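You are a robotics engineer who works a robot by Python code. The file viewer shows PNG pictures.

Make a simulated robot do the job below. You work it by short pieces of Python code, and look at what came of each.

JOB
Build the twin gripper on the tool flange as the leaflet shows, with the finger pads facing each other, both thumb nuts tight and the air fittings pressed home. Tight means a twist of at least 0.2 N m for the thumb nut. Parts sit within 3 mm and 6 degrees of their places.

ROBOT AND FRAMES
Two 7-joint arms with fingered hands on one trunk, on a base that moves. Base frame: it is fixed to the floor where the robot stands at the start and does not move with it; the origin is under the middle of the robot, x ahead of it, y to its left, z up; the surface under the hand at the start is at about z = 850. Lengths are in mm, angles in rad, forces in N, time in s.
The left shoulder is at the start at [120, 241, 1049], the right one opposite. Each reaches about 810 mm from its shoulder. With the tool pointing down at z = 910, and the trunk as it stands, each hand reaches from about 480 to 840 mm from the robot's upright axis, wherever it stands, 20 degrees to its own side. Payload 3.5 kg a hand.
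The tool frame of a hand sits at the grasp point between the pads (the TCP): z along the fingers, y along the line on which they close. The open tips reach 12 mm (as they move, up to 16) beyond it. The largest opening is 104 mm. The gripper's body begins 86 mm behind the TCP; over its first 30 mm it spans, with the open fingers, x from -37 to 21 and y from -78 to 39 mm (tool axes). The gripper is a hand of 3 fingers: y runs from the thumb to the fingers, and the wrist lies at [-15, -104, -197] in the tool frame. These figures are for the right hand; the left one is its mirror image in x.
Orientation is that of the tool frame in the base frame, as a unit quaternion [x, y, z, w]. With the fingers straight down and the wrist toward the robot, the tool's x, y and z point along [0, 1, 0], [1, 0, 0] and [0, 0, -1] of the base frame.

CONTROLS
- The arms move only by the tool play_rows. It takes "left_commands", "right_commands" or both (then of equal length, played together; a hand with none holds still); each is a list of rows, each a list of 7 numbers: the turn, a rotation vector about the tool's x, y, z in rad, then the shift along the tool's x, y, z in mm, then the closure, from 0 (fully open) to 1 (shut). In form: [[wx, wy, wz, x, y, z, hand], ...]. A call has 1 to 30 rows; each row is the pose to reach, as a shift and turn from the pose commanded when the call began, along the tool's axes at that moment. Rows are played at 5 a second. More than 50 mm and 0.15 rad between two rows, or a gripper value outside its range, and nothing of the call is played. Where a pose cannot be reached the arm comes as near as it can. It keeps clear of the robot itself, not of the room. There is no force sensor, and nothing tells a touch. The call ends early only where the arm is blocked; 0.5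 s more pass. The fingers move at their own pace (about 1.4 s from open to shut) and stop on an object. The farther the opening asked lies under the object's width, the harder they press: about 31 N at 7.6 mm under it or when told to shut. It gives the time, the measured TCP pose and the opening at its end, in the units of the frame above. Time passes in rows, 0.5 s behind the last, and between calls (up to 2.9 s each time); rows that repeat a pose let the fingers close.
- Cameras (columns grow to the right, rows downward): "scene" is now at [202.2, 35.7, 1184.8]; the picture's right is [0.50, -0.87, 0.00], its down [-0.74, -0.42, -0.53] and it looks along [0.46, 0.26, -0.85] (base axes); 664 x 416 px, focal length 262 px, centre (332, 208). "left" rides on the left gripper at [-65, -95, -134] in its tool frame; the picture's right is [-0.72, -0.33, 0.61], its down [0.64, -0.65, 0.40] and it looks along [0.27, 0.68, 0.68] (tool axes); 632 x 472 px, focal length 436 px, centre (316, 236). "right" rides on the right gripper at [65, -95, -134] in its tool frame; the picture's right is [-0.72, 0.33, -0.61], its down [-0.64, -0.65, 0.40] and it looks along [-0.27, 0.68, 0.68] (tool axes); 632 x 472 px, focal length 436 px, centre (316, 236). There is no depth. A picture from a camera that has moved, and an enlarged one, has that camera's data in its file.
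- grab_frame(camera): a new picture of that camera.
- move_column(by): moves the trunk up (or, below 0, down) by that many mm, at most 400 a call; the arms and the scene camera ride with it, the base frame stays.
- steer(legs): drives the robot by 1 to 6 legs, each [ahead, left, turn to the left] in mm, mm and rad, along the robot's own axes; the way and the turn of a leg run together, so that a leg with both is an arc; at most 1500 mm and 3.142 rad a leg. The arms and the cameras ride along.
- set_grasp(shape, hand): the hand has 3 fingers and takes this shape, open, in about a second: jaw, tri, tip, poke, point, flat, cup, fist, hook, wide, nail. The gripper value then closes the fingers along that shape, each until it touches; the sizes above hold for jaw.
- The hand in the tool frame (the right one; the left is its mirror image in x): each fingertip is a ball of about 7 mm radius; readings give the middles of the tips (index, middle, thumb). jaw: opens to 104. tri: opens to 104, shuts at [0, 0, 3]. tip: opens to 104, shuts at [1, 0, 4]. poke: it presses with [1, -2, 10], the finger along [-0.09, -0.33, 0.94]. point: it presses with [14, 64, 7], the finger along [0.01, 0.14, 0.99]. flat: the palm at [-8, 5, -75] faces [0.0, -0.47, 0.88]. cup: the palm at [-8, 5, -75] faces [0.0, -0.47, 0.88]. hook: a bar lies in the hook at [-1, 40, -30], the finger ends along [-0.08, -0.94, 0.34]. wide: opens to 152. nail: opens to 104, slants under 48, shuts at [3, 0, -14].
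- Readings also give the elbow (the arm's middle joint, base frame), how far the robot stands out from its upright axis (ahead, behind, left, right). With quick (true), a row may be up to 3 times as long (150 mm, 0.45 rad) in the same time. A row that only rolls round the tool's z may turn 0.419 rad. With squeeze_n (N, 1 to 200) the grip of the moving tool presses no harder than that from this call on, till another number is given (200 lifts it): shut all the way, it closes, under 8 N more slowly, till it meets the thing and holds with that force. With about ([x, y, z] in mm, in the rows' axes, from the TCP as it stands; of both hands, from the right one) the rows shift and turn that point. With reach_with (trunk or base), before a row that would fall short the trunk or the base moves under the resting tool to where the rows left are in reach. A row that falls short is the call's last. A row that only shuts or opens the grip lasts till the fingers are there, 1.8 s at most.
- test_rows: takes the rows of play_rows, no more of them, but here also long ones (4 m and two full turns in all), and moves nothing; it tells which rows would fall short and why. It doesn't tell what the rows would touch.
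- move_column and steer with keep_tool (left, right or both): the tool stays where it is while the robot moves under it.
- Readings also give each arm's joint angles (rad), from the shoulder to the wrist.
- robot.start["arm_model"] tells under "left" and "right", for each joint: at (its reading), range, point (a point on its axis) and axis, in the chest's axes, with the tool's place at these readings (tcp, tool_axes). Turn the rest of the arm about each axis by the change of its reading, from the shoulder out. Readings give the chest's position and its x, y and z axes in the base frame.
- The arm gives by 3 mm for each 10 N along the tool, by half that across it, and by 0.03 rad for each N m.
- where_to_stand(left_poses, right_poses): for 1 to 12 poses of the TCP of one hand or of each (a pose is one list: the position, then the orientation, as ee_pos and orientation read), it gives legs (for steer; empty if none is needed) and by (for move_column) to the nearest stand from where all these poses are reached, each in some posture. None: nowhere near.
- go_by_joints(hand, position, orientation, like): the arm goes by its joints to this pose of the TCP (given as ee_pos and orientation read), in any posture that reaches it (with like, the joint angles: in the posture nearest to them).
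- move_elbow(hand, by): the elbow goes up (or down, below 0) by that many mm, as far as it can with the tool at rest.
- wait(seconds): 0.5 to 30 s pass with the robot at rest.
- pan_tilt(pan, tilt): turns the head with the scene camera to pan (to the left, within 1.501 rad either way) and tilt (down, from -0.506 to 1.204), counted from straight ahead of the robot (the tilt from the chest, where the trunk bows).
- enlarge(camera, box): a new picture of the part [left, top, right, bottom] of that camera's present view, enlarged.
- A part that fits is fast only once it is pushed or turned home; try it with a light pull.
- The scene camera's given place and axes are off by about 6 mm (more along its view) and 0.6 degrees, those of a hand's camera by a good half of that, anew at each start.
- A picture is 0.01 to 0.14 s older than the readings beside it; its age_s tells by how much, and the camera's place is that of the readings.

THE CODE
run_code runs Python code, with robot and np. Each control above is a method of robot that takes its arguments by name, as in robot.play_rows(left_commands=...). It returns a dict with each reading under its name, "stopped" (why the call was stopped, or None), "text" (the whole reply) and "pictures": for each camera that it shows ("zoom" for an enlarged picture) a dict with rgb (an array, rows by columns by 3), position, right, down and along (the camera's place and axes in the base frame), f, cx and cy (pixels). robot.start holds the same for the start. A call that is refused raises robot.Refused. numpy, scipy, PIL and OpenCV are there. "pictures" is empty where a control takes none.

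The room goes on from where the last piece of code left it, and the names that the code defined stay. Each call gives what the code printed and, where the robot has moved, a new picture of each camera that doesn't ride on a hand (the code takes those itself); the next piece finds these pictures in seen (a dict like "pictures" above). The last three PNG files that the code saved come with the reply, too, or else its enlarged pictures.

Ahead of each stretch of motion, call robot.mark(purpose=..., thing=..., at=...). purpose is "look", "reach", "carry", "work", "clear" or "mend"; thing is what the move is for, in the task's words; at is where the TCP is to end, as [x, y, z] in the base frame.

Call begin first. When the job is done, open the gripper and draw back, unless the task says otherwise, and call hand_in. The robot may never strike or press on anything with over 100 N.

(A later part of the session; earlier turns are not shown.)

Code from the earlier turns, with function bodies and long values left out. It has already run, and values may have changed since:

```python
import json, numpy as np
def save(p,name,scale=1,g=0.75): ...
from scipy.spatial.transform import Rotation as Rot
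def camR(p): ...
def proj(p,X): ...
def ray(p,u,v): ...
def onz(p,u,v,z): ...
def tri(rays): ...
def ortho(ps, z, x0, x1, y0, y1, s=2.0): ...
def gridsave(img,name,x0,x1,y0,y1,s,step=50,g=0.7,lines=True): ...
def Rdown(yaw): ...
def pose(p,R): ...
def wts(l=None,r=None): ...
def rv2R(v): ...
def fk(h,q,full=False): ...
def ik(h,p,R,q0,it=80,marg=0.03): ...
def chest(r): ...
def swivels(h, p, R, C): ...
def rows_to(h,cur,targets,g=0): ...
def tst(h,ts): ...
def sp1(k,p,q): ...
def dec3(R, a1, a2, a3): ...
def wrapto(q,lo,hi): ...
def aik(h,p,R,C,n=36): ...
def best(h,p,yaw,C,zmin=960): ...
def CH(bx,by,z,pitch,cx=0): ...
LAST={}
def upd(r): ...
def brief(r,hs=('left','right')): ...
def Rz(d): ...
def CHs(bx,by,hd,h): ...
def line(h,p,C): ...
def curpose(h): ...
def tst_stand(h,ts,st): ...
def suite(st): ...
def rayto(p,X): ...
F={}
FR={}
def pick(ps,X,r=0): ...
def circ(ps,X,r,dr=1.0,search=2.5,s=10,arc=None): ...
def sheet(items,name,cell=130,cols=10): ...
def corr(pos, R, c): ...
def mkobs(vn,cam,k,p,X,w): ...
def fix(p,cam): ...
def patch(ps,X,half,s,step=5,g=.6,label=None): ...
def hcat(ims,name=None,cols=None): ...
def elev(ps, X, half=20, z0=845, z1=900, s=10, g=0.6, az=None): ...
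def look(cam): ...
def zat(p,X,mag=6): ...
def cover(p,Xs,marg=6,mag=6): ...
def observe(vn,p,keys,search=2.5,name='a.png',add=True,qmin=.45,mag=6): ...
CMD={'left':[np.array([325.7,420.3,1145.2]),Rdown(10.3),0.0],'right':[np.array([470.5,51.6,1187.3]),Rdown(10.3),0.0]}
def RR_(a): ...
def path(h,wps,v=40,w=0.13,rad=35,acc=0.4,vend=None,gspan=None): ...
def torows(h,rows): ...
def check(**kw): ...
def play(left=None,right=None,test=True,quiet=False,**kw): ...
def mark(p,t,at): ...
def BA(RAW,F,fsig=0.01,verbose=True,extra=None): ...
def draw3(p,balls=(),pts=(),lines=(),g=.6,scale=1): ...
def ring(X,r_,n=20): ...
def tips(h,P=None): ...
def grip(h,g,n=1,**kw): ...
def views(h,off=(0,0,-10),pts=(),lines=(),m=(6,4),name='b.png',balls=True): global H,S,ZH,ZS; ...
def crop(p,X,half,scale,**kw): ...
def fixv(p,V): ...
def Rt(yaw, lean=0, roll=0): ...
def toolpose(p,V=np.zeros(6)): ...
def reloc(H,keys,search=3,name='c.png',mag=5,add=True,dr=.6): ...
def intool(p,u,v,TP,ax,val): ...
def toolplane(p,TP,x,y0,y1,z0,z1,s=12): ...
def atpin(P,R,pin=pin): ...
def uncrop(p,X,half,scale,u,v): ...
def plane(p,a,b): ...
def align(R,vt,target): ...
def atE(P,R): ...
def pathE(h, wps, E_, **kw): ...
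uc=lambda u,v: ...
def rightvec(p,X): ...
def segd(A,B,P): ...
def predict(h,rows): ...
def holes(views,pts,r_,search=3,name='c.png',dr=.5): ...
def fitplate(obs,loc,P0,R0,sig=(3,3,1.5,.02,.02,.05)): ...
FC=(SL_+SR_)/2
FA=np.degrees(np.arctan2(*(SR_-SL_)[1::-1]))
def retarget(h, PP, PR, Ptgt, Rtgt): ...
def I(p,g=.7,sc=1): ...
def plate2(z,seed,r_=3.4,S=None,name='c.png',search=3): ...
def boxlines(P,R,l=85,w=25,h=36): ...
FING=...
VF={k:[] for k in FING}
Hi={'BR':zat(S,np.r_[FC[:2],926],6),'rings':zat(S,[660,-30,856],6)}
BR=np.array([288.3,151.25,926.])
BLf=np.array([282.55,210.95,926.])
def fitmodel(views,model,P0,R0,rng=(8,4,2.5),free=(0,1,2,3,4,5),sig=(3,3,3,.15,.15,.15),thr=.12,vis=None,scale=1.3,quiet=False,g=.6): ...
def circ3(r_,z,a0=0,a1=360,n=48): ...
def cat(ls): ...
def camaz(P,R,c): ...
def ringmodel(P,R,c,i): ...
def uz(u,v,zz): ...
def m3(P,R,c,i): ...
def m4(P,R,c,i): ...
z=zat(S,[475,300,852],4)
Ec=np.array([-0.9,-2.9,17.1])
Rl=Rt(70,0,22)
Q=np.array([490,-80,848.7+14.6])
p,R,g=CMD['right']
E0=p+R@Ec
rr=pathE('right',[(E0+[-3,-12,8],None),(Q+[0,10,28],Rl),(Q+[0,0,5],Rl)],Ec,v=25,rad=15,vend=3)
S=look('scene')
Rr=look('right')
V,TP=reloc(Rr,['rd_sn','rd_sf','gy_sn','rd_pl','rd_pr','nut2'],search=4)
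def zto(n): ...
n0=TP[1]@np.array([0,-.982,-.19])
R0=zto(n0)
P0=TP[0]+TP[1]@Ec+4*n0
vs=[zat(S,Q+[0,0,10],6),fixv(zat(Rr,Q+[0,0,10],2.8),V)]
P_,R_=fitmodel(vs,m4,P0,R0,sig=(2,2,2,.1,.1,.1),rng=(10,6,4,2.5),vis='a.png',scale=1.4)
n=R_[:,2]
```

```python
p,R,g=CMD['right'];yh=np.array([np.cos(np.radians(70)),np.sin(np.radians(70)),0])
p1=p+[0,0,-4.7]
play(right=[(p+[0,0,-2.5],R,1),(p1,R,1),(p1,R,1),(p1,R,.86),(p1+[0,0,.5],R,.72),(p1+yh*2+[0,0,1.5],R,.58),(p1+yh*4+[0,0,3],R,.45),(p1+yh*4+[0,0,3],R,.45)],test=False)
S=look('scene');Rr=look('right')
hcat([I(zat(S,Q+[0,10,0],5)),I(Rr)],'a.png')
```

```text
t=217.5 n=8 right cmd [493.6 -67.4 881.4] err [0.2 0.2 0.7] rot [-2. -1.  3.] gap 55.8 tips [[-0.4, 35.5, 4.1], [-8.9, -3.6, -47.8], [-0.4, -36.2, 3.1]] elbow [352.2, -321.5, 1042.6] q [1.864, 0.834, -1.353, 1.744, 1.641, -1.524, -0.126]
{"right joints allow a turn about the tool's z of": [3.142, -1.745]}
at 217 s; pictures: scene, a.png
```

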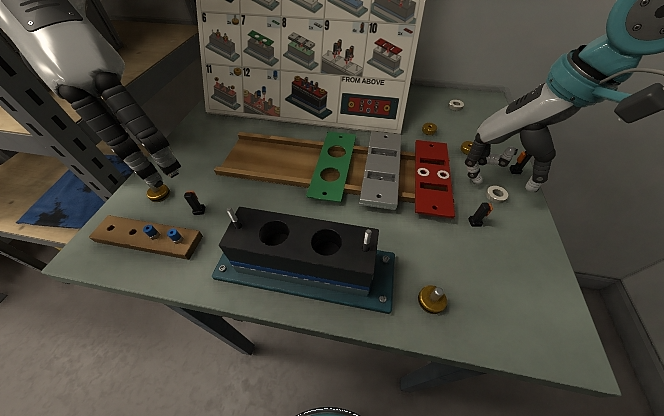

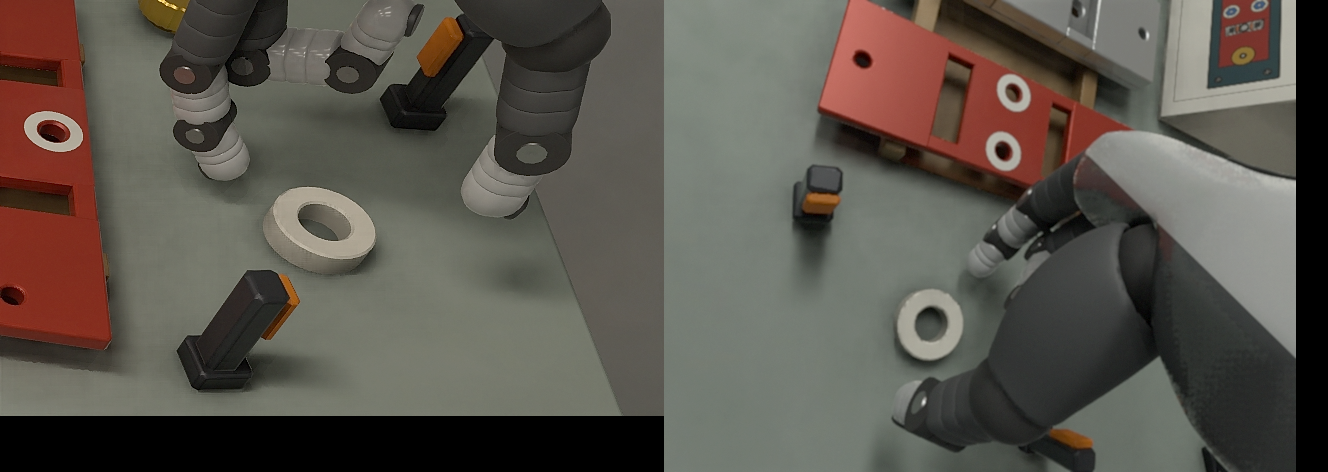

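```python
S=look('scene')
Pr,Rg=fitmodel([zat(S,[490,-68,853],6)],ringmodel,np.array([491,-68,856.7]),np.eye(3),free=(0,1),sig=(9,9,1,1,1,1),rng=(24,12,6,3),vis='b.png')
Rp=Rdown(70)
play(right=path('right',[(Pr+[0,0,28],Rp)],v=20))
r=upd(robot.set_grasp(shape='nail',hand='right'));CMD['right'][2]=0
play(right=path('right',[(Pr+[0,0,24],Rp,.6)],v=20)+[(Pr+[0,0,24],Rp,.6)],squeeze_n=200)
S=look('scene');Rr=look('right')
V,TP=reloc(Rr,['rd_sn','rd_sf','gy_sn','rd_pl','rd_pr'],search=4)
t=tips('right',TP);print(t,TP[0])
vs=[zat(S,Pr+[0,0,20],6),fixv(zat(Rr,Pr+[0,0,20],2.2),V)]
hcat([draw3(v,balls=[(t[0],7),(t[2],7)],pts=ring(Pr,15.5),scale=1.4) for v in vs],'a.png')
```

```text
fit P [491.33 -69.7  856.7 ] d [ 0.33 -1.7   0.  ] rot deg [0. 0. 0.] inl [0.59]
t=218.9 n=5 right cmd [491.3 -69.7 884.7] err [0.9 0.6 0.3] rot [-2. -2.  1.] gap 55.8 tips [[-0.4, 35.5, 4.1], [-8.9, -3.6, -47.8], [-0.4, -36.2, 3.1]] elbow [298.5, -384.8, 1024.2] q [1.7, 1.098, -1.213, 1.923, 1.717, -1.164, -0.244]
{"right joints allow a turn about the tool's z of": [3.316, -2.793]}
t=223.6 n=8 right cmd [491.3 -69.7 880.7] err [-0.4  1.   0.6] rot [-4.  1.  1.] gap 42.4 tips [[1.4, 27.8, -14.3], [-8.4, -4.1, -47.3], [1.1, -29.5, -14.2]] elbow [297.1, -386.7, 1018.9] q [1.689, 1.101, -1.216, 1.929, 1.712, -1.157, -0.244]
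{"right joints allow a turn about the tool's z of": [3.316, -2.793]}
reloc n 3 V [-0.18 -1.21 -0.04  0.25 -0.04 -0.06] res [0.03 0.02 0.05] TCP-cmd [-1.39  0.65  0.39] rot [-1.7  1.1 -0.4]
[array([498.15392543, -42.42606382, 895.33653609]), array([496.47436404, -75.69844157, 928.39372823]), array([478.81524866, -96.36496876, 895.34724131])] [489.93455688 -69.04860659 881.08970497]
at 224 s; pictures: scene, b.png, c.png, a.png
```

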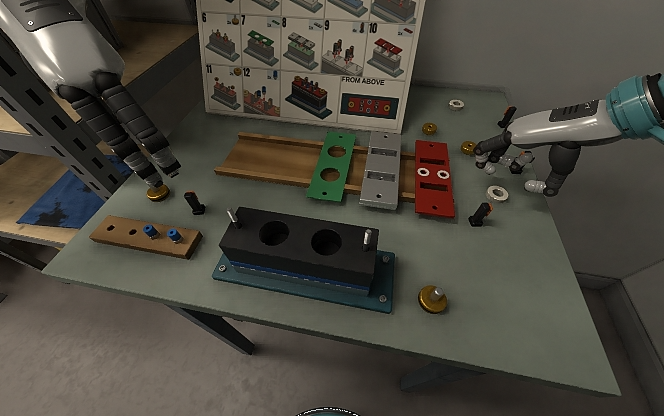

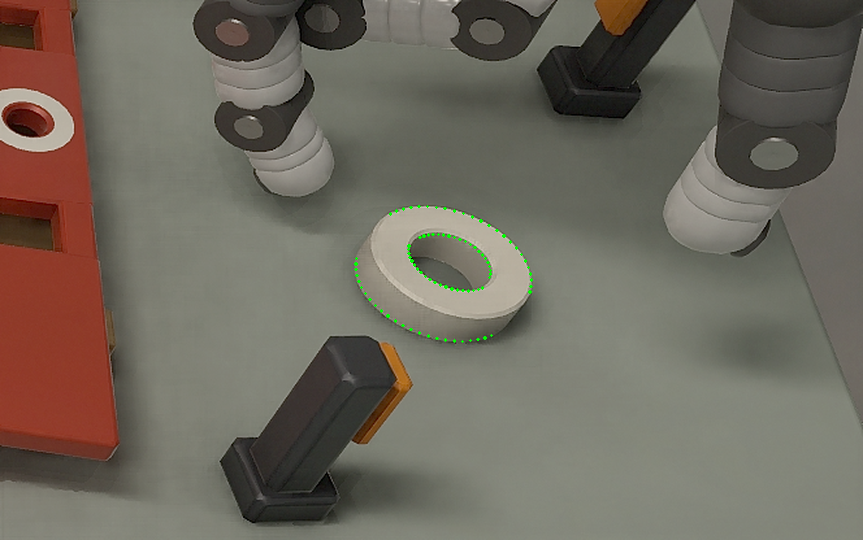

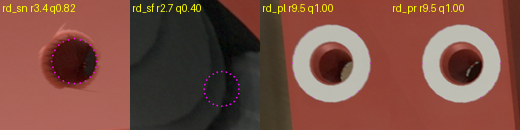

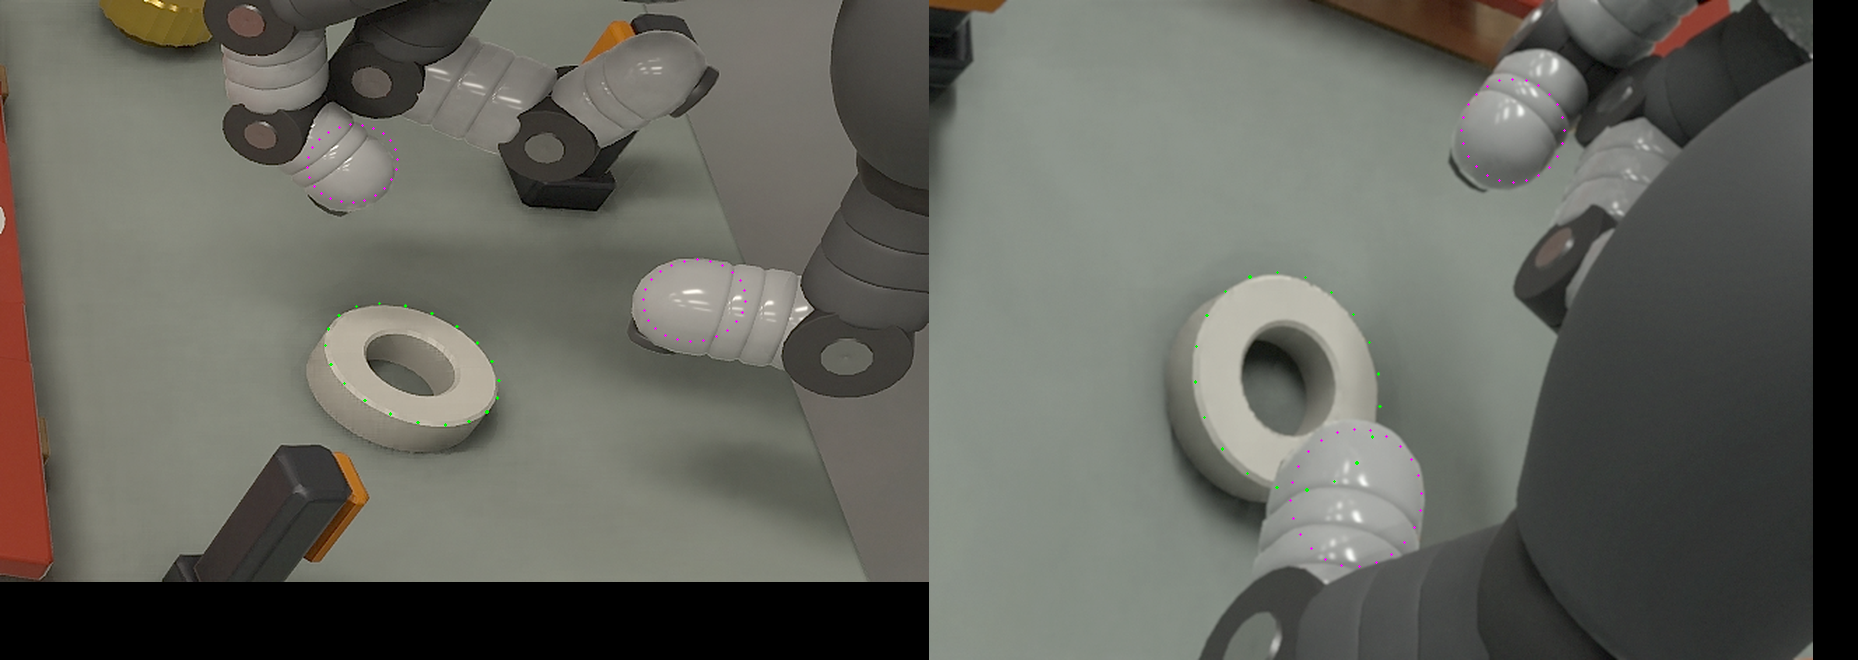

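```python
Pr,Rg=fitmodel(vs,ringmodel,Pr,np.eye(3),free=(0,1,2),sig=(3,3,1,1,1,1),rng=(8,4,2.5))
mid=(t[0]+t[2])/2;d=Pr-mid;d[2]=859.5-mid[2];print(d)
p,R,g=CMD['right']
mark('mend','white ring',p+d)
play(right=path('right',[(p+d*[1,1,.6],None),(p+d,None)],v=12,rad=5,vend=2))
S=look('scene');Rr=look('right')
V,TP=reloc(Rr,['rd_sn','rd_pl','rd_pr'],search=4)
t=tips('right',TP);print(t,TP[0])
vs=[zat(S,Pr,6),fixv(zat(Rr,Pr+[0,0,5],2.5),V)]
hcat([draw3(v,balls=[(t[0],7),(t[2],7)],pts=ring(Pr,15.5),scale=1.4) for v in vs],'a.png')
```

```text
fit P [491.53 -69.79 856.42] d [ 0.2  -0.09 -0.28] rot deg [0. 0. 0.] inl [0.66, 0.78]
[  3.04763889  -0.39607988 -35.8418887 ]
t=225.3 n=7 right cmd [494.4 -70.1 844.9] err [0.9 0.9 2.5] rot [-4.  1.  1.] gap 42.4 tips [[1.4, 27.8, -14.3], [-8.4, -4.1, -47.3], [1.1, -29.5, -14.2]] elbow [296.0, -385.1, 1006.6] q [1.613, 1.101, -1.239, 1.92, 1.663, -1.084, -0.278]
{"right joints allow a turn about the tool's z of": [2.967, -2.793]}
reloc n 3 V [-1.19 -0.49  0.58  0.11 -0.18 -0.15] res [0.07 0.03 0.06] TCP-cmd [-0.45  0.85  0.81] rot [-3.4 -0.3 -0.8]
[array([502.13872473, -42.59638365, 859.88153971]), array([500.40005043, -75.810226  , 892.99449319]), array([482.777568  , -96.52716753, 859.96001958])] [493.92776596 -69.24038093 845.67001042]
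at 225 s; pictures: scene, c.png, a.png
```

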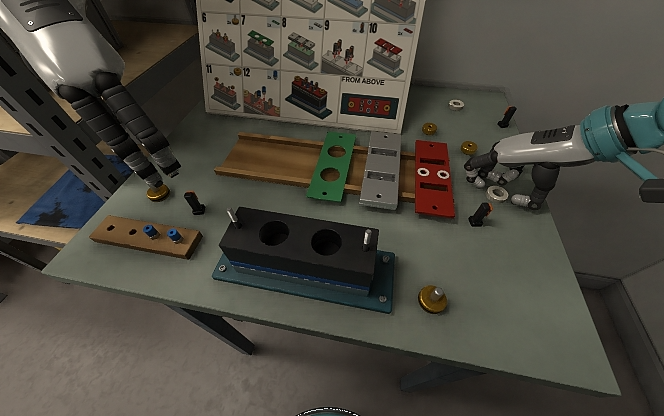

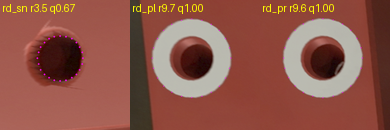

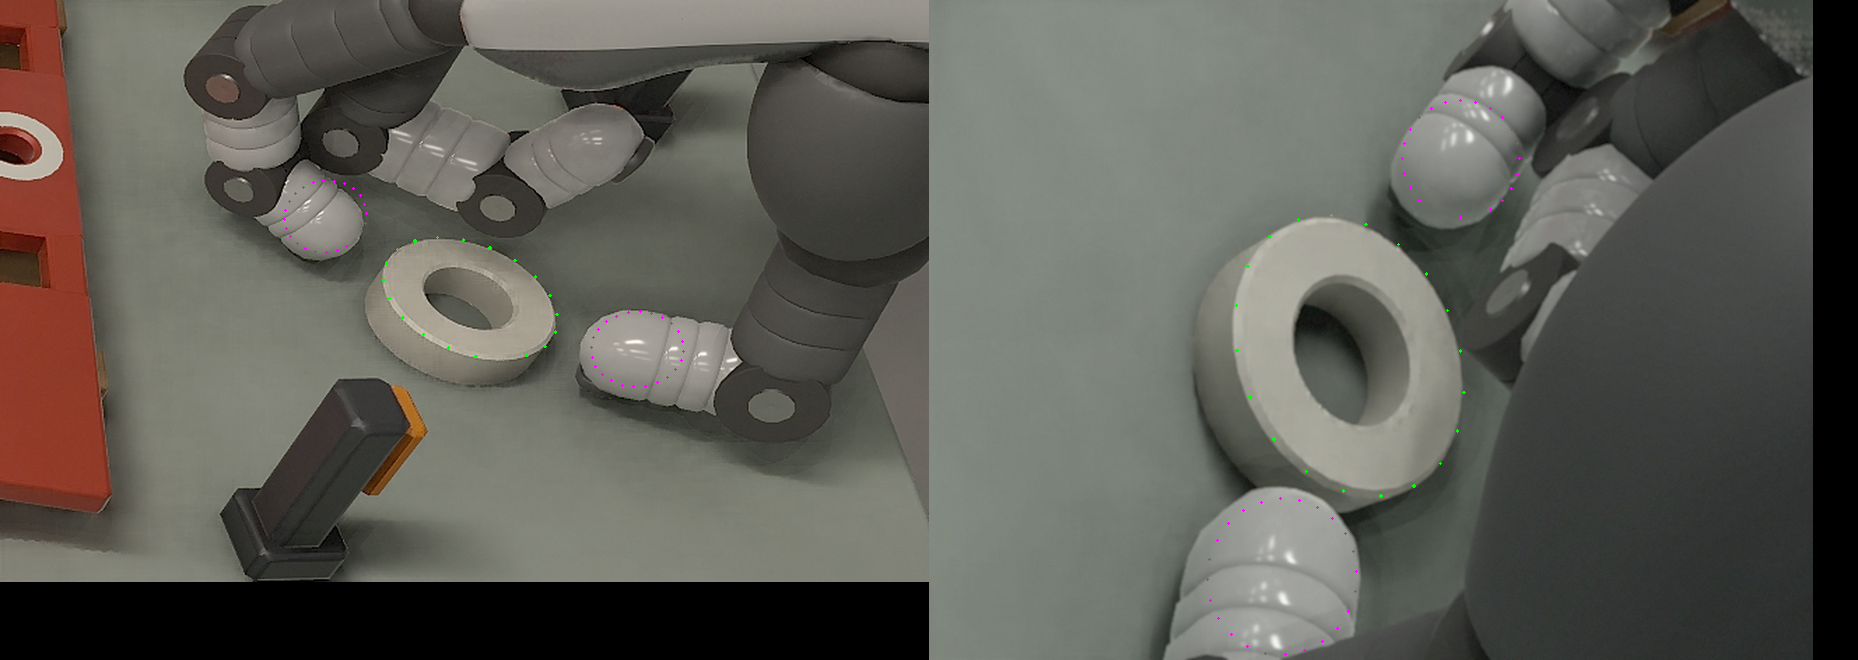

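```python
a=crop(vs[0],t[0]-[0,0,4],60,7,g=.45);b=crop(vs[0],t[2]-[0,0,4],60,7,g=.45)
c=fixv(zat(Rr,t[0]-[0,0,3],6),V)
hcat([a,b,I(c,.45,1.3)],'a.png')
```

```text
at 225 s; pictures: none, as the robot has not moved
```

```python
hcat([a.resize((600,600)),b.resize((600,600)),I(c,.45,1)],'b.png')
```

```text
at 225 s; pictures: b.png
```

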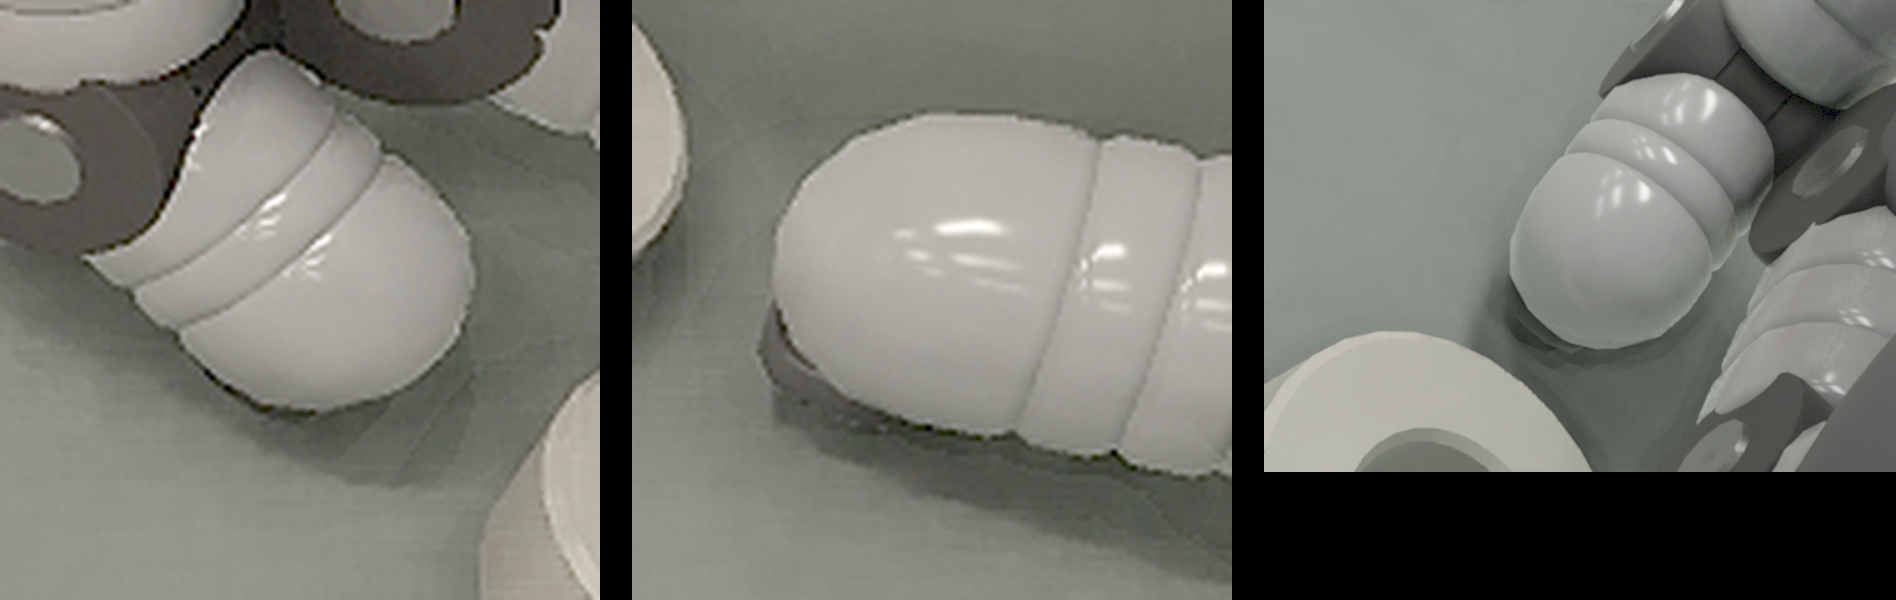

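```python
p,R,g=CMD['right'];p2=p+[-.7,-.2,-2.2]
play(right=[(p2,R,.6),(p2,R,.6),(p2,R,1),(p2,R,1),(p2,R,1)],test=False,squeeze_n=5)
S=look('scene');Rr=look('right')
V,TP=reloc(Rr,['rd_sn','rd_pl','rd_pr'],search=4,name=None)
t=tips('right',TP);print(t,TP[0])
vs=[zat(S,Pr,6),fixv(zat(Rr,Pr+[0,0,5],2.5),V)]
P1,R1_=fitmodel(vs,ringmodel,Pr,np.eye(3),free=(0,1,2,3,4),rng=(14,8,4,2.5),vis='a.png',scale=1.4)
print('in tool',TP[1].T@(P1-TP[0]),TP[1].T@R1_[:,2])
```

```text
t=227.6 n=5 right cmd [493.7 -70.3 842.7] err [1.6 1.7 1. ] rot [-2. -2.  1.] gap 24.1 tips [[3.3, 19.0, -13.3], [-9.5, -4.7, -55.0], [2.1, -21.7, -15.3]] elbow [294.5, -386.4, 1008.1] q [1.607, 1.105, -1.241, 1.925, 1.66, -1.079, -0.276]
{"right joints allow a turn about the tool's z of": [2.967, -2.793]}
reloc n 3 V [-1.42 -1.66  0.12  0.25 -0.22 -0.13] res [0.03 0.03 0.07] TCP-cmd [-0.77  1.08  0.8 ] rot [-1.6  0.5  0.1]
[array([496.3116483 , -50.21380687, 856.72373396]), array([500.25635417, -76.79342307, 898.46559901]), array([483.52265745, -88.8672259 , 858.79373644])] [492.90891965 -69.21873196 843.45669736]
fit P [490.77 -69.83 856.41] d [-0.76 -0.04 -0.01] rot deg [-0.32 -0.76  0.  ] inl [0.78, 0.88]
in tool [  1.7939204   -1.33098987 -12.94865417] [ 0.01436047 -0.00103202 -0.99989635]
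at 228 s; pictures: scene, a.png
```

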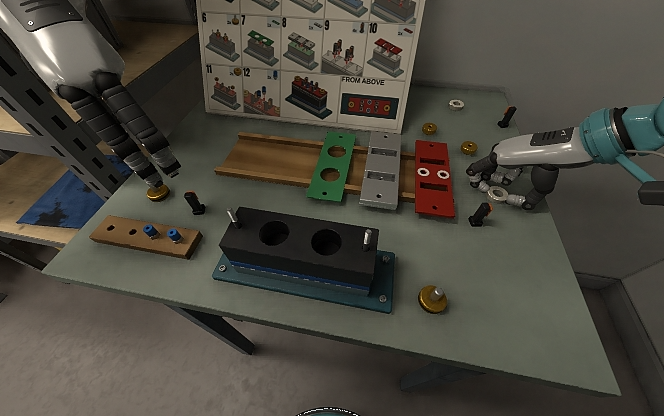

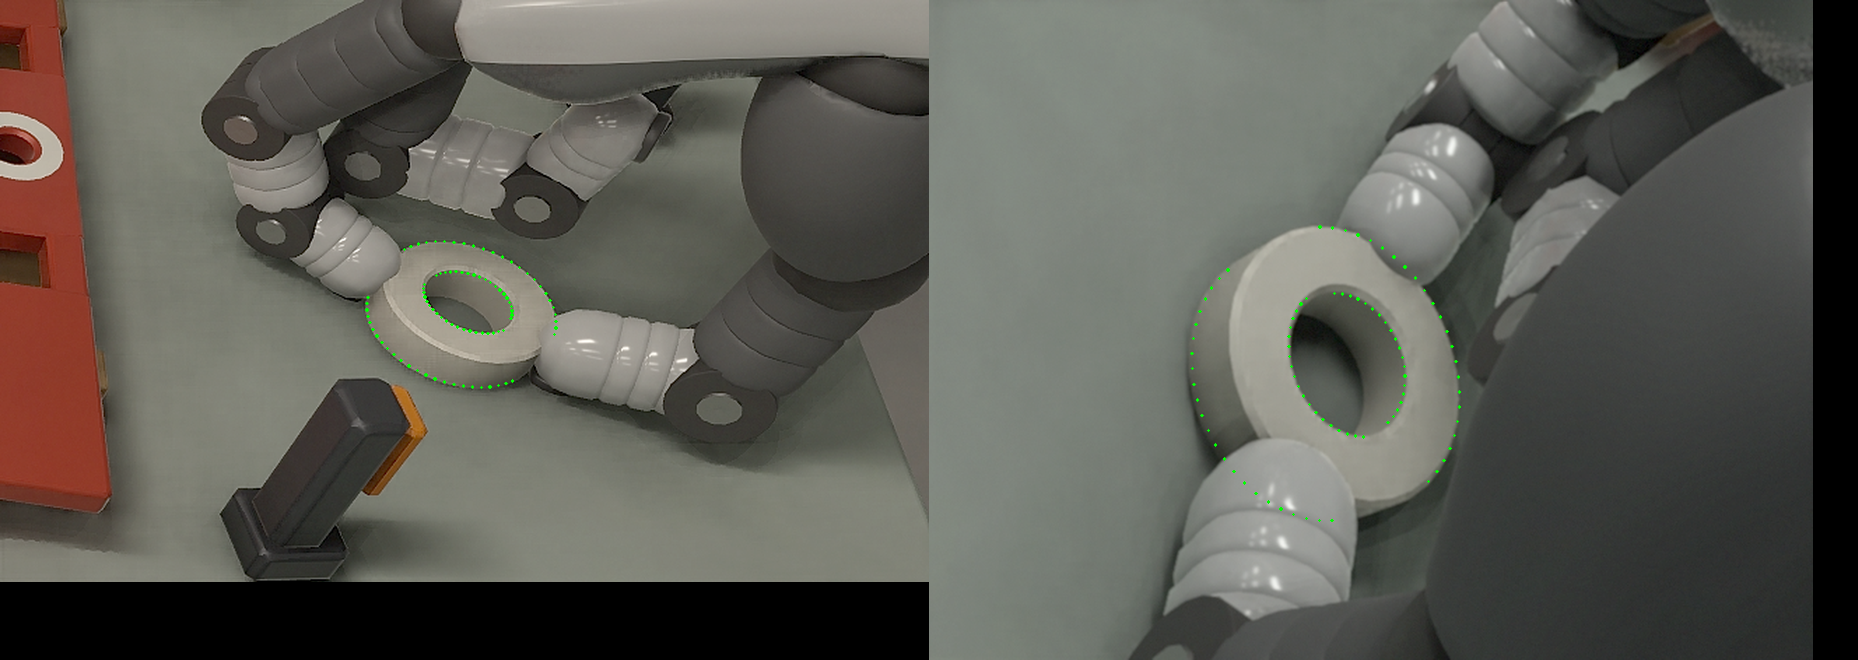

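```python
def inhand_ring(Eg,name='a.png',keys=None,S=None):
    Rr=look('right');V=np.zeros(6);TP=toolpose(Rr,V)
    if keys: V,TP=reloc(Rr,keys,search=4,name=None)
    X=TP[0]+TP[1]@Eg
    vs=[fixv(zat(Rr,X,2.8),V)]+([zat(S,X,6)] if S is not None else [])
    P1,R1_=fitmodel(vs,ringmodel,X,zto(-TP[1][:,2]),free=(0,1,2,3,4),sig=(2,2,2,.2,.2,.2),rng=(12,8,4,2.5),vis=name,scale=1.3)
    print('in tool',(TP[1].T@(P1-TP[0])).round(2),(TP[1].T@R1_[:,2]).round(3),'t',LAST['time']);return P1,R1_,TP
Er=np.array([1.8,-1.3,-12.9])
inhand_ring(Er,None)
p,R,g=CMD['right']
mark('carry','white ring',BLf+[0,0,-5])
play(right=path('right',[(p+[0,0,30],None)],v=6))
S=look('scene');inhand_ring(Er,'a.png',['rd_sn','rd_pl','rd_pr'],S);inhand_ring(Er,None);
```

```text
fit P [491.01 -72.51 858.88] d [-1.5  -1.31  2.23] rot deg [-1.    0.37  0.  ] inl [0.94]
in tool [  2.76  -3.05 -15.12] [-0.     0.019 -1.   ] t 227.6
t=229.5 n=7 right cmd [493.7 -70.3 872.7] err [0.2 0.6 1.2] rot [-2. -2.  1.] gap 23.9 tips [[3.3, 19.0, -13.3], [-8.6, -4.6, -56.0], [2.1, -21.7, -15.3]] elbow [294.6, -383.4, 1019.6] q [1.705, 1.105, -1.253, 1.923, 1.714, -1.131, -0.257]
{"right joints allow a turn about the tool's z of": [3.316, -2.793]}
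reloc n 3 V [-0.6  -0.73  0.01  0.11 -0.16  0.05] res [0.03 0.03 0.03] TCP-cmd [-1.13  0.81  0.69] rot [-2.6 -1.1  0.5]
fit P [490.36 -70.14 886.15] d [-0.03 -0.08 -0.1 ] rot deg [-0.87 -1.46  0.  ] inl [0.83, 0.69]
in tool [  1.8   -1.39 -12.8 ] [ 0.029  0.006 -1.   ] t 229.5
fit P [489.98 -71.77 888.15] d [-1.19 -1.12  1.8 ] rot deg [-1.78 -0.5   0.  ] inl [0.9]
in tool [  2.53  -2.76 -14.7 ] [ 0.019  0.026 -0.999] t 229.5
at 229 s; pictures: scene, a.png
```

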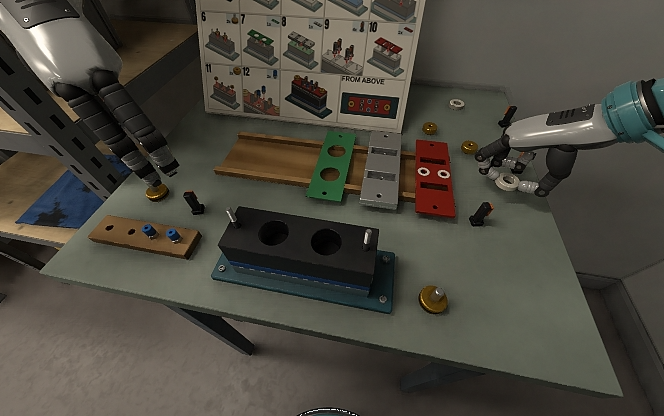

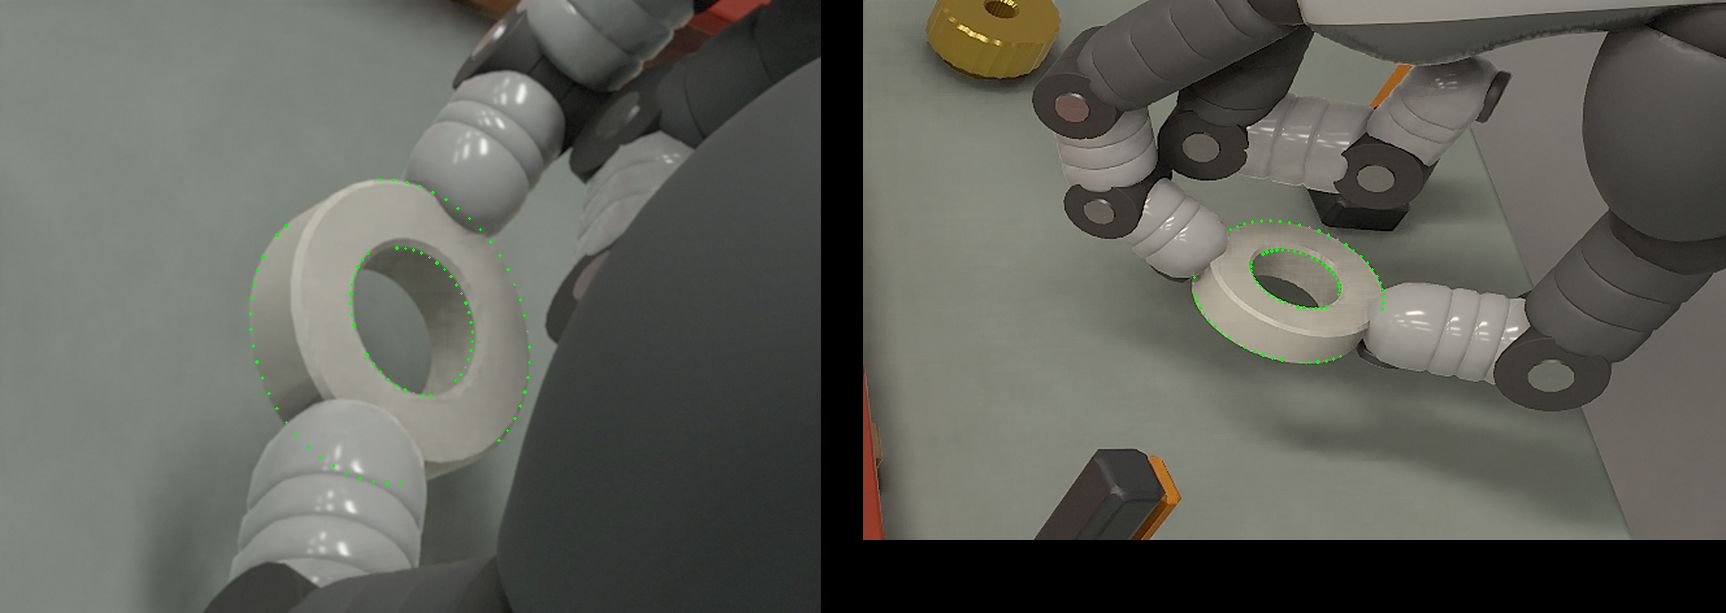

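```python
p,R,g=CMD['right']
play(right=path('right',[(p+[0,0,45],None),(p+[-20,10,65],80)],v=18,rad=15))
inhand_ring(Er,'a.png');
```

```text
t=231.2 n=7 right cmd [473.7 -60.3 937.7] err [ 0.4 -0.   1.7] rot [-2. -2.  2.] gap 23.9 tips [[3.3, 19.0, -13.3], [-8.6, -4.6, -56.0], [2.1, -21.7, -15.3]] elbow [311.9, -375.1, 1037.9] q [1.806, 1.044, -1.155, 1.883, 1.88, -1.319, -0.36]
{"right joints allow a turn about the tool's z of": [3.491, -2.618]}
fit P [470.69 -62.38 953.01] d [-1.13 -1.56  2.16] rot deg [-1.09 -0.13  0.  ] inl [0.92]
in tool [  2.64  -3.04 -15.05] [ 0.006  0.018 -1.   ] t 231.2
at 231 s; pictures: scene, a.png
```

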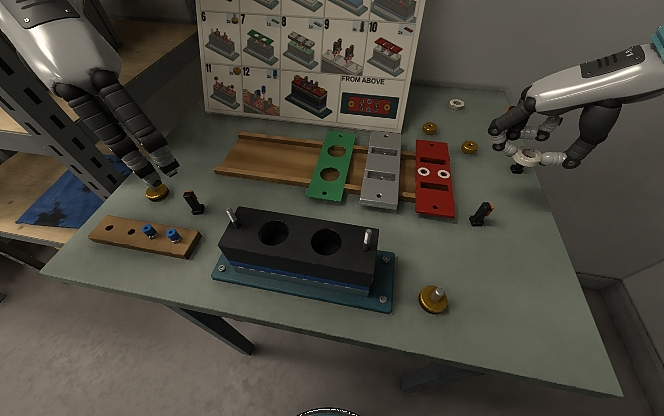

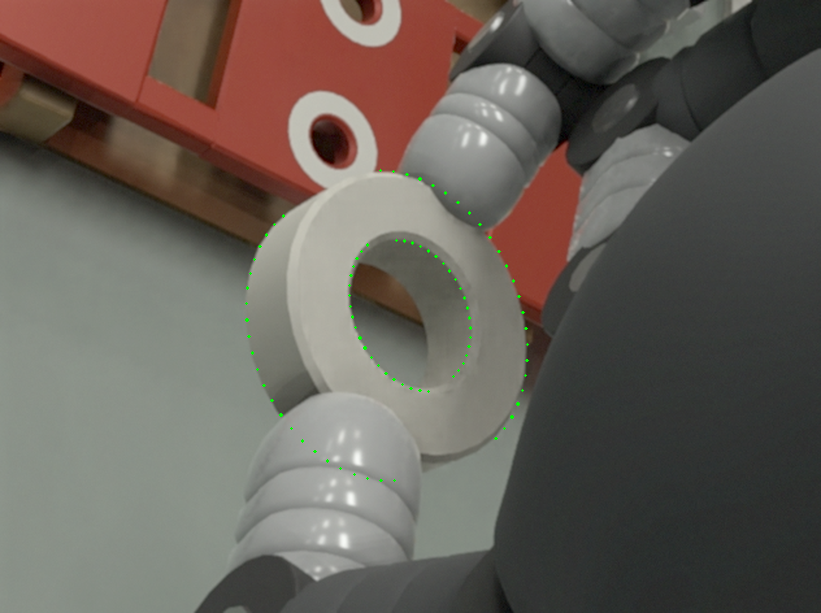

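```python
Er=np.array([1.8,-1.4,-12.8])
rr=pathE('right',[([370,100,990],125),(BLf+[0,0,62],145),(BLf+[0,0,13],145)],Er,v=35,rad=30,vend=4)
predict('right',rr)
play(right=rr)
S=look('scene');Rr=look('right')
F['BR']=BR-[0,0,.8];FR['BR']=16.4
X=BLf+[0,0,10]
hcat([I(zat(S,X,5),.5),I(Rr,.5)],'a.png')
```

```text
min clear post/leaflet/stud, elbow z [ 323.  203.   49. 1037.] end q [ 1.85  0.07 -1.26  1.63  2.02 -1.41 -0.76] elbow [ 391. -101. 1039.]
t=234.9 n=17 right cmd [282.4 213.2 926.2] err [0.4 2.4 1. ] rot [-0.  4. -2.] gap 24.0 tips [[3.3, 19.0, -13.3], [-8.6, -4.6, -56.0], [2.1, -21.7, -15.3]] elbow [391.1, -99.8, 1039.4] q [1.85, 0.07, -1.265, 1.625, 2.023, -1.408, -0.763]
{"right joints allow a turn about the tool's z of": [3.316, -1.396]}
at 235 s; pictures: scene, a.png
```

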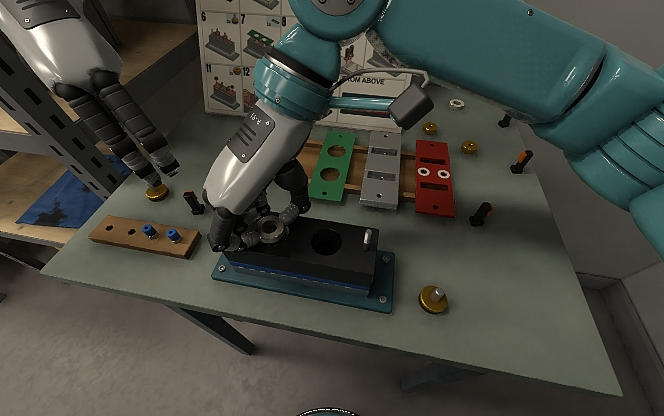

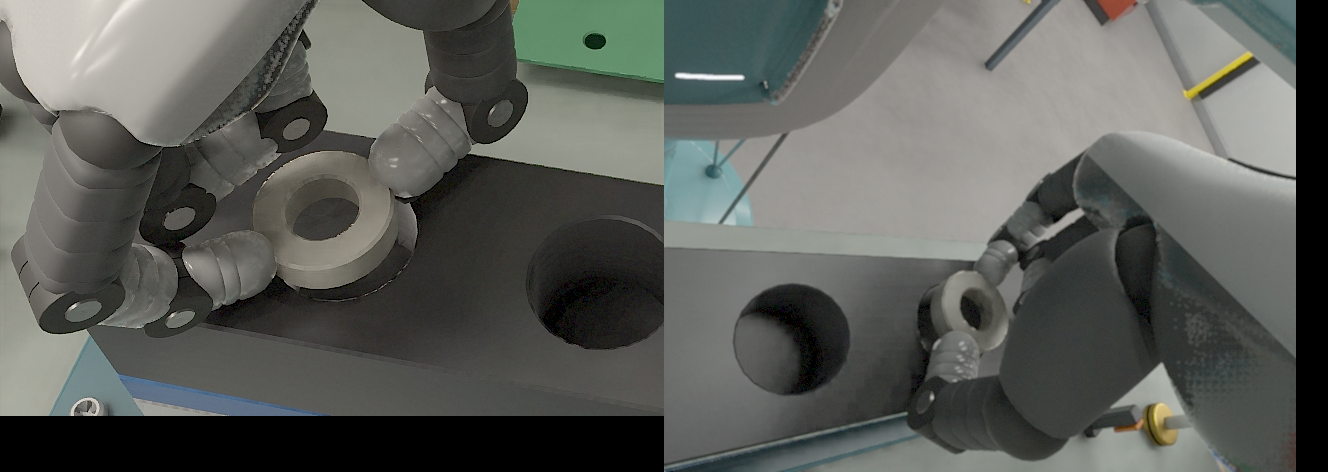

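```python
def seg3(a,b,n=20):
    a=np.array(a,float);b=np.array(b,float);t=np.linspace(0,1,n)[:,None];return a+(b-a)*t,np.tile((b-a)/np.linalg.norm(b-a),(n,1))
def off(XT,d): return XT[0]+np.array(d,float),XT[1]
RB=[16.15,16.95,.8]
def bodymodel(P,R,c,i,which=(-30,30),edges=True):
    L=[];cl=R.T@(c-P)
    for u in which:
        a=np.degrees(np.arctan2(cl[1],cl[0]-u))
        L+=[off(circ3(RB[0],-RB[2],a+95,a+265,30),[u,0,0]),off(circ3(RB[0],-RB[2],a-85,a+85,30),[u,0,0])]
    return cat(L)
zb=Hi['BR'];save(zb,'b.png',2,.4)
PB,RBk=fitmodel([zb],bodymodel,np.r_[FC[:2],926.],Rz(FA),free=(0,1,5),rng=(4,2.5),vis='a.png',scale=2.5,g=.35,thr=.05)
```

```text
fit P [285.35 180.74 926.  ] d [-0.33 -0.72  0.  ] rot deg [ 0.    0.   -0.39] inl [0.48]
at 235 s; pictures: b.png, a.png
```

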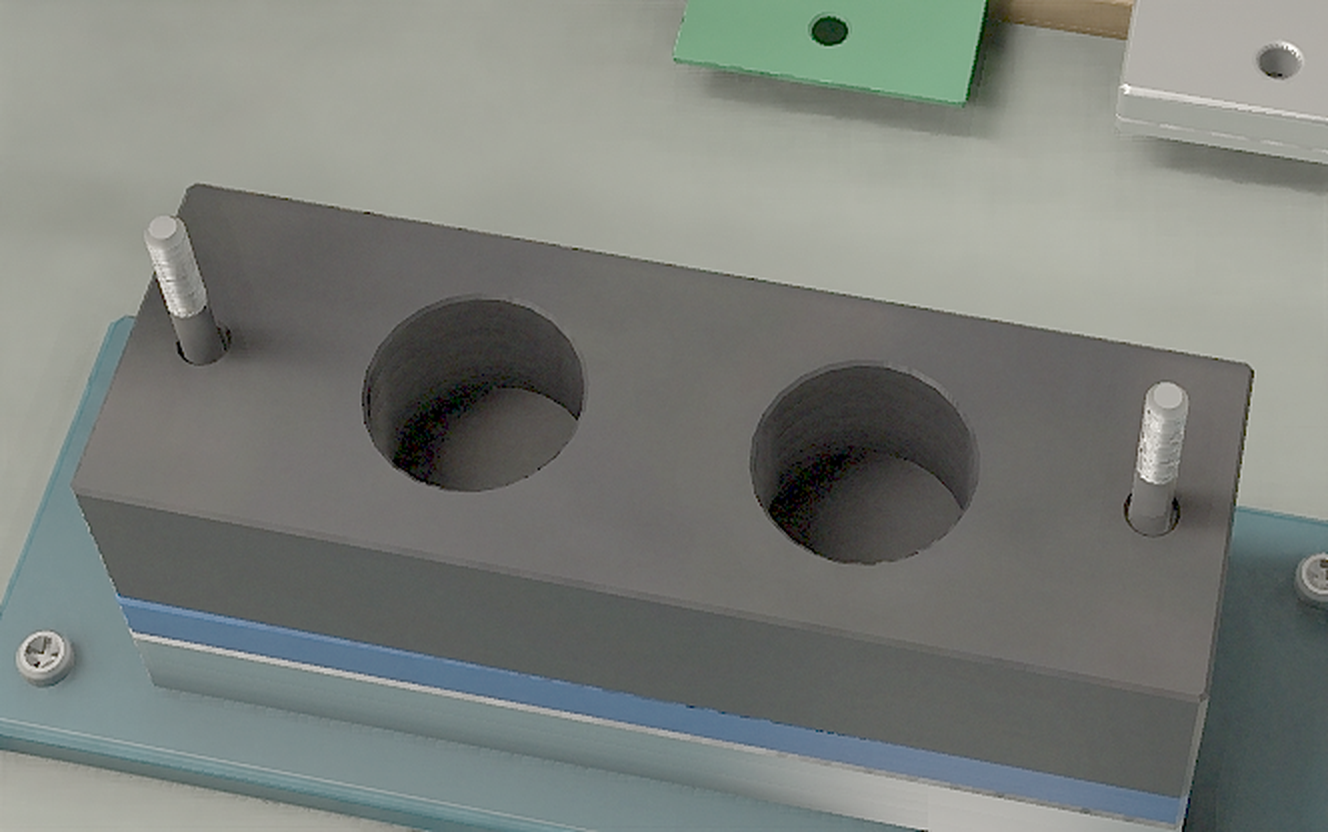

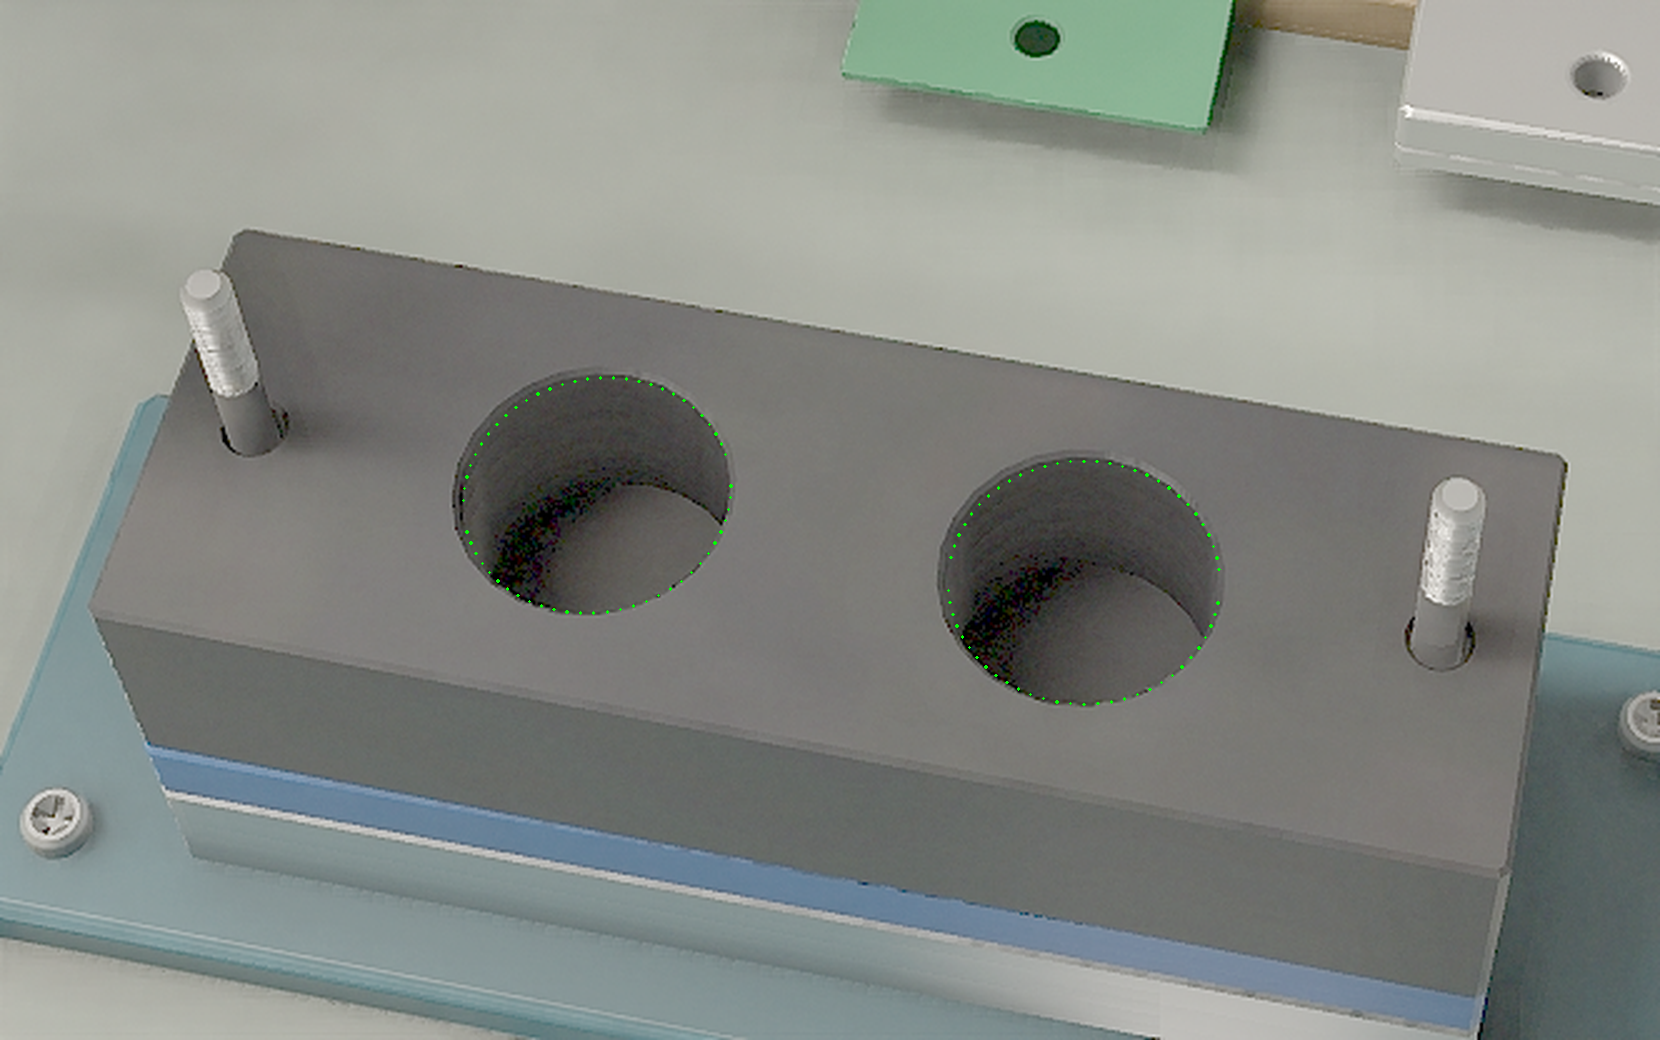

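```python
for uv in ((594,491),(1082,578)): print(onz(zb,uv[0]/2.5,uv[1]/2.5,925.8))
def bodymodel(P,R,c,i,which=(-30,30),edges=True):
    L=[];cl=R.T@(c-P)
    for u in which:
        a=np.degrees(np.arctan2(cl[1],cl[0]-u))
        L+=[off(circ3(16.95,0,0,360,60),[u,0,0])]
    if edges:
        s=-np.sign(cl[1]);L+=[seg3([-60,s*27.7,-.3],[80,s*27.7,-.3],30)]
    return cat(L)
PB,RBk=fitmodel([zb],bodymodel,np.r_[285.4,181.2,925.8],Rz(FA-.3),free=(0,1,5),rng=(2.5,2),thr=.05)
BLf=PB+RBk@[-30,0,0];BR=PB+RBk@[30,0,0];print(BLf,BR)
def relocm(H,model,P,R,mag=2,at=None,name=None,rng=(14,8,4,2.5),sig=(1,1,1,.004,.004,.004),g=.4):
    """pose correction of a hand camera from a static model: returns function that corrects pictures, and tool pose"""
    z=zat(H,P if at is None else at,mag) if mag>1 else H
    P2,R2=fitmodel([z],model,P,R,sig=sig,rng=rng,thr=.05,vis=name,g=g)
    Rw=R@R2.T
    def fx(p):
        q=dict(p);q.update(position=P+Rw@(p['position']-P2),right=Rw@p['right'],down=Rw@p['down'],along=Rw@p['along']);return q
    tp,tR=toolpose(H);TP=(P+Rw@(tp-P2),Rw@tR);h=H['camname']
    print('TCP-cmd',(TP[0]-CMD[h][0]).round(2),'rot',(Rot.from_matrix(TP[1]@CMD[h][1].T).as_rotvec()*1e3).round(1));return fx,TP
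fx,TP=relocm(Rr,lambda P,R,c,i:bodymodel(P,R,c,i,(30,)),PB,RBk,at=PB+RBk@[15,0,0],name='b.png')
X=TP[0]+TP[1]@Er
vs=[zat(S,X,6),fx(zat(Rr,X,2.8))]
P1,R1_=fitmodel(vs,ringmodel,X,np.eye(3),free=(0,1,2,3,4),sig=(2,2,2,.2,.2,.2),rng=(12,8,4,2.5),vis='a.png',scale=1.3,g=.4)
print('in tool',(TP[1].T@(P1-TP[0])).round(2),(TP[1].T@R1_[:,2]).round(3),'bottom - bore',(P1-8*R1_[:,2]-BLf).round(2))
```

```text
[282.37467609 210.90776247 925.8       ]
[288.08241581 151.08478467 925.8       ]
fit P [285.51 181.27 925.8 ] d [0.11 0.07 0.  ] rot deg [ 0.    0.   -0.08] inl [0.81]
[282.67517452 211.13128724 925.8       ] [288.34759923 151.40002576 925.8       ]
fit P [286.96 181.4  925.99] d [1.45 0.13 0.19] rot deg [ 0.07 -0.14 -0.16] inl [0.92]
TCP-cmd [-2.58  1.36 -0.12] rot [-1.4  7.8 -0.5]
fit P [280.41 212.22 939.44] d [ 0.34 -0.11  0.55] rot deg [ 0.69 -1.36  0.  ] inl [0.86, 0.91]
in tool [  1.7   -1.74 -13.36] [ 0.029  0.018 -0.999] bottom - bore [-2.08  1.18  5.64]
at 235 s; pictures: b.png, a.png
```

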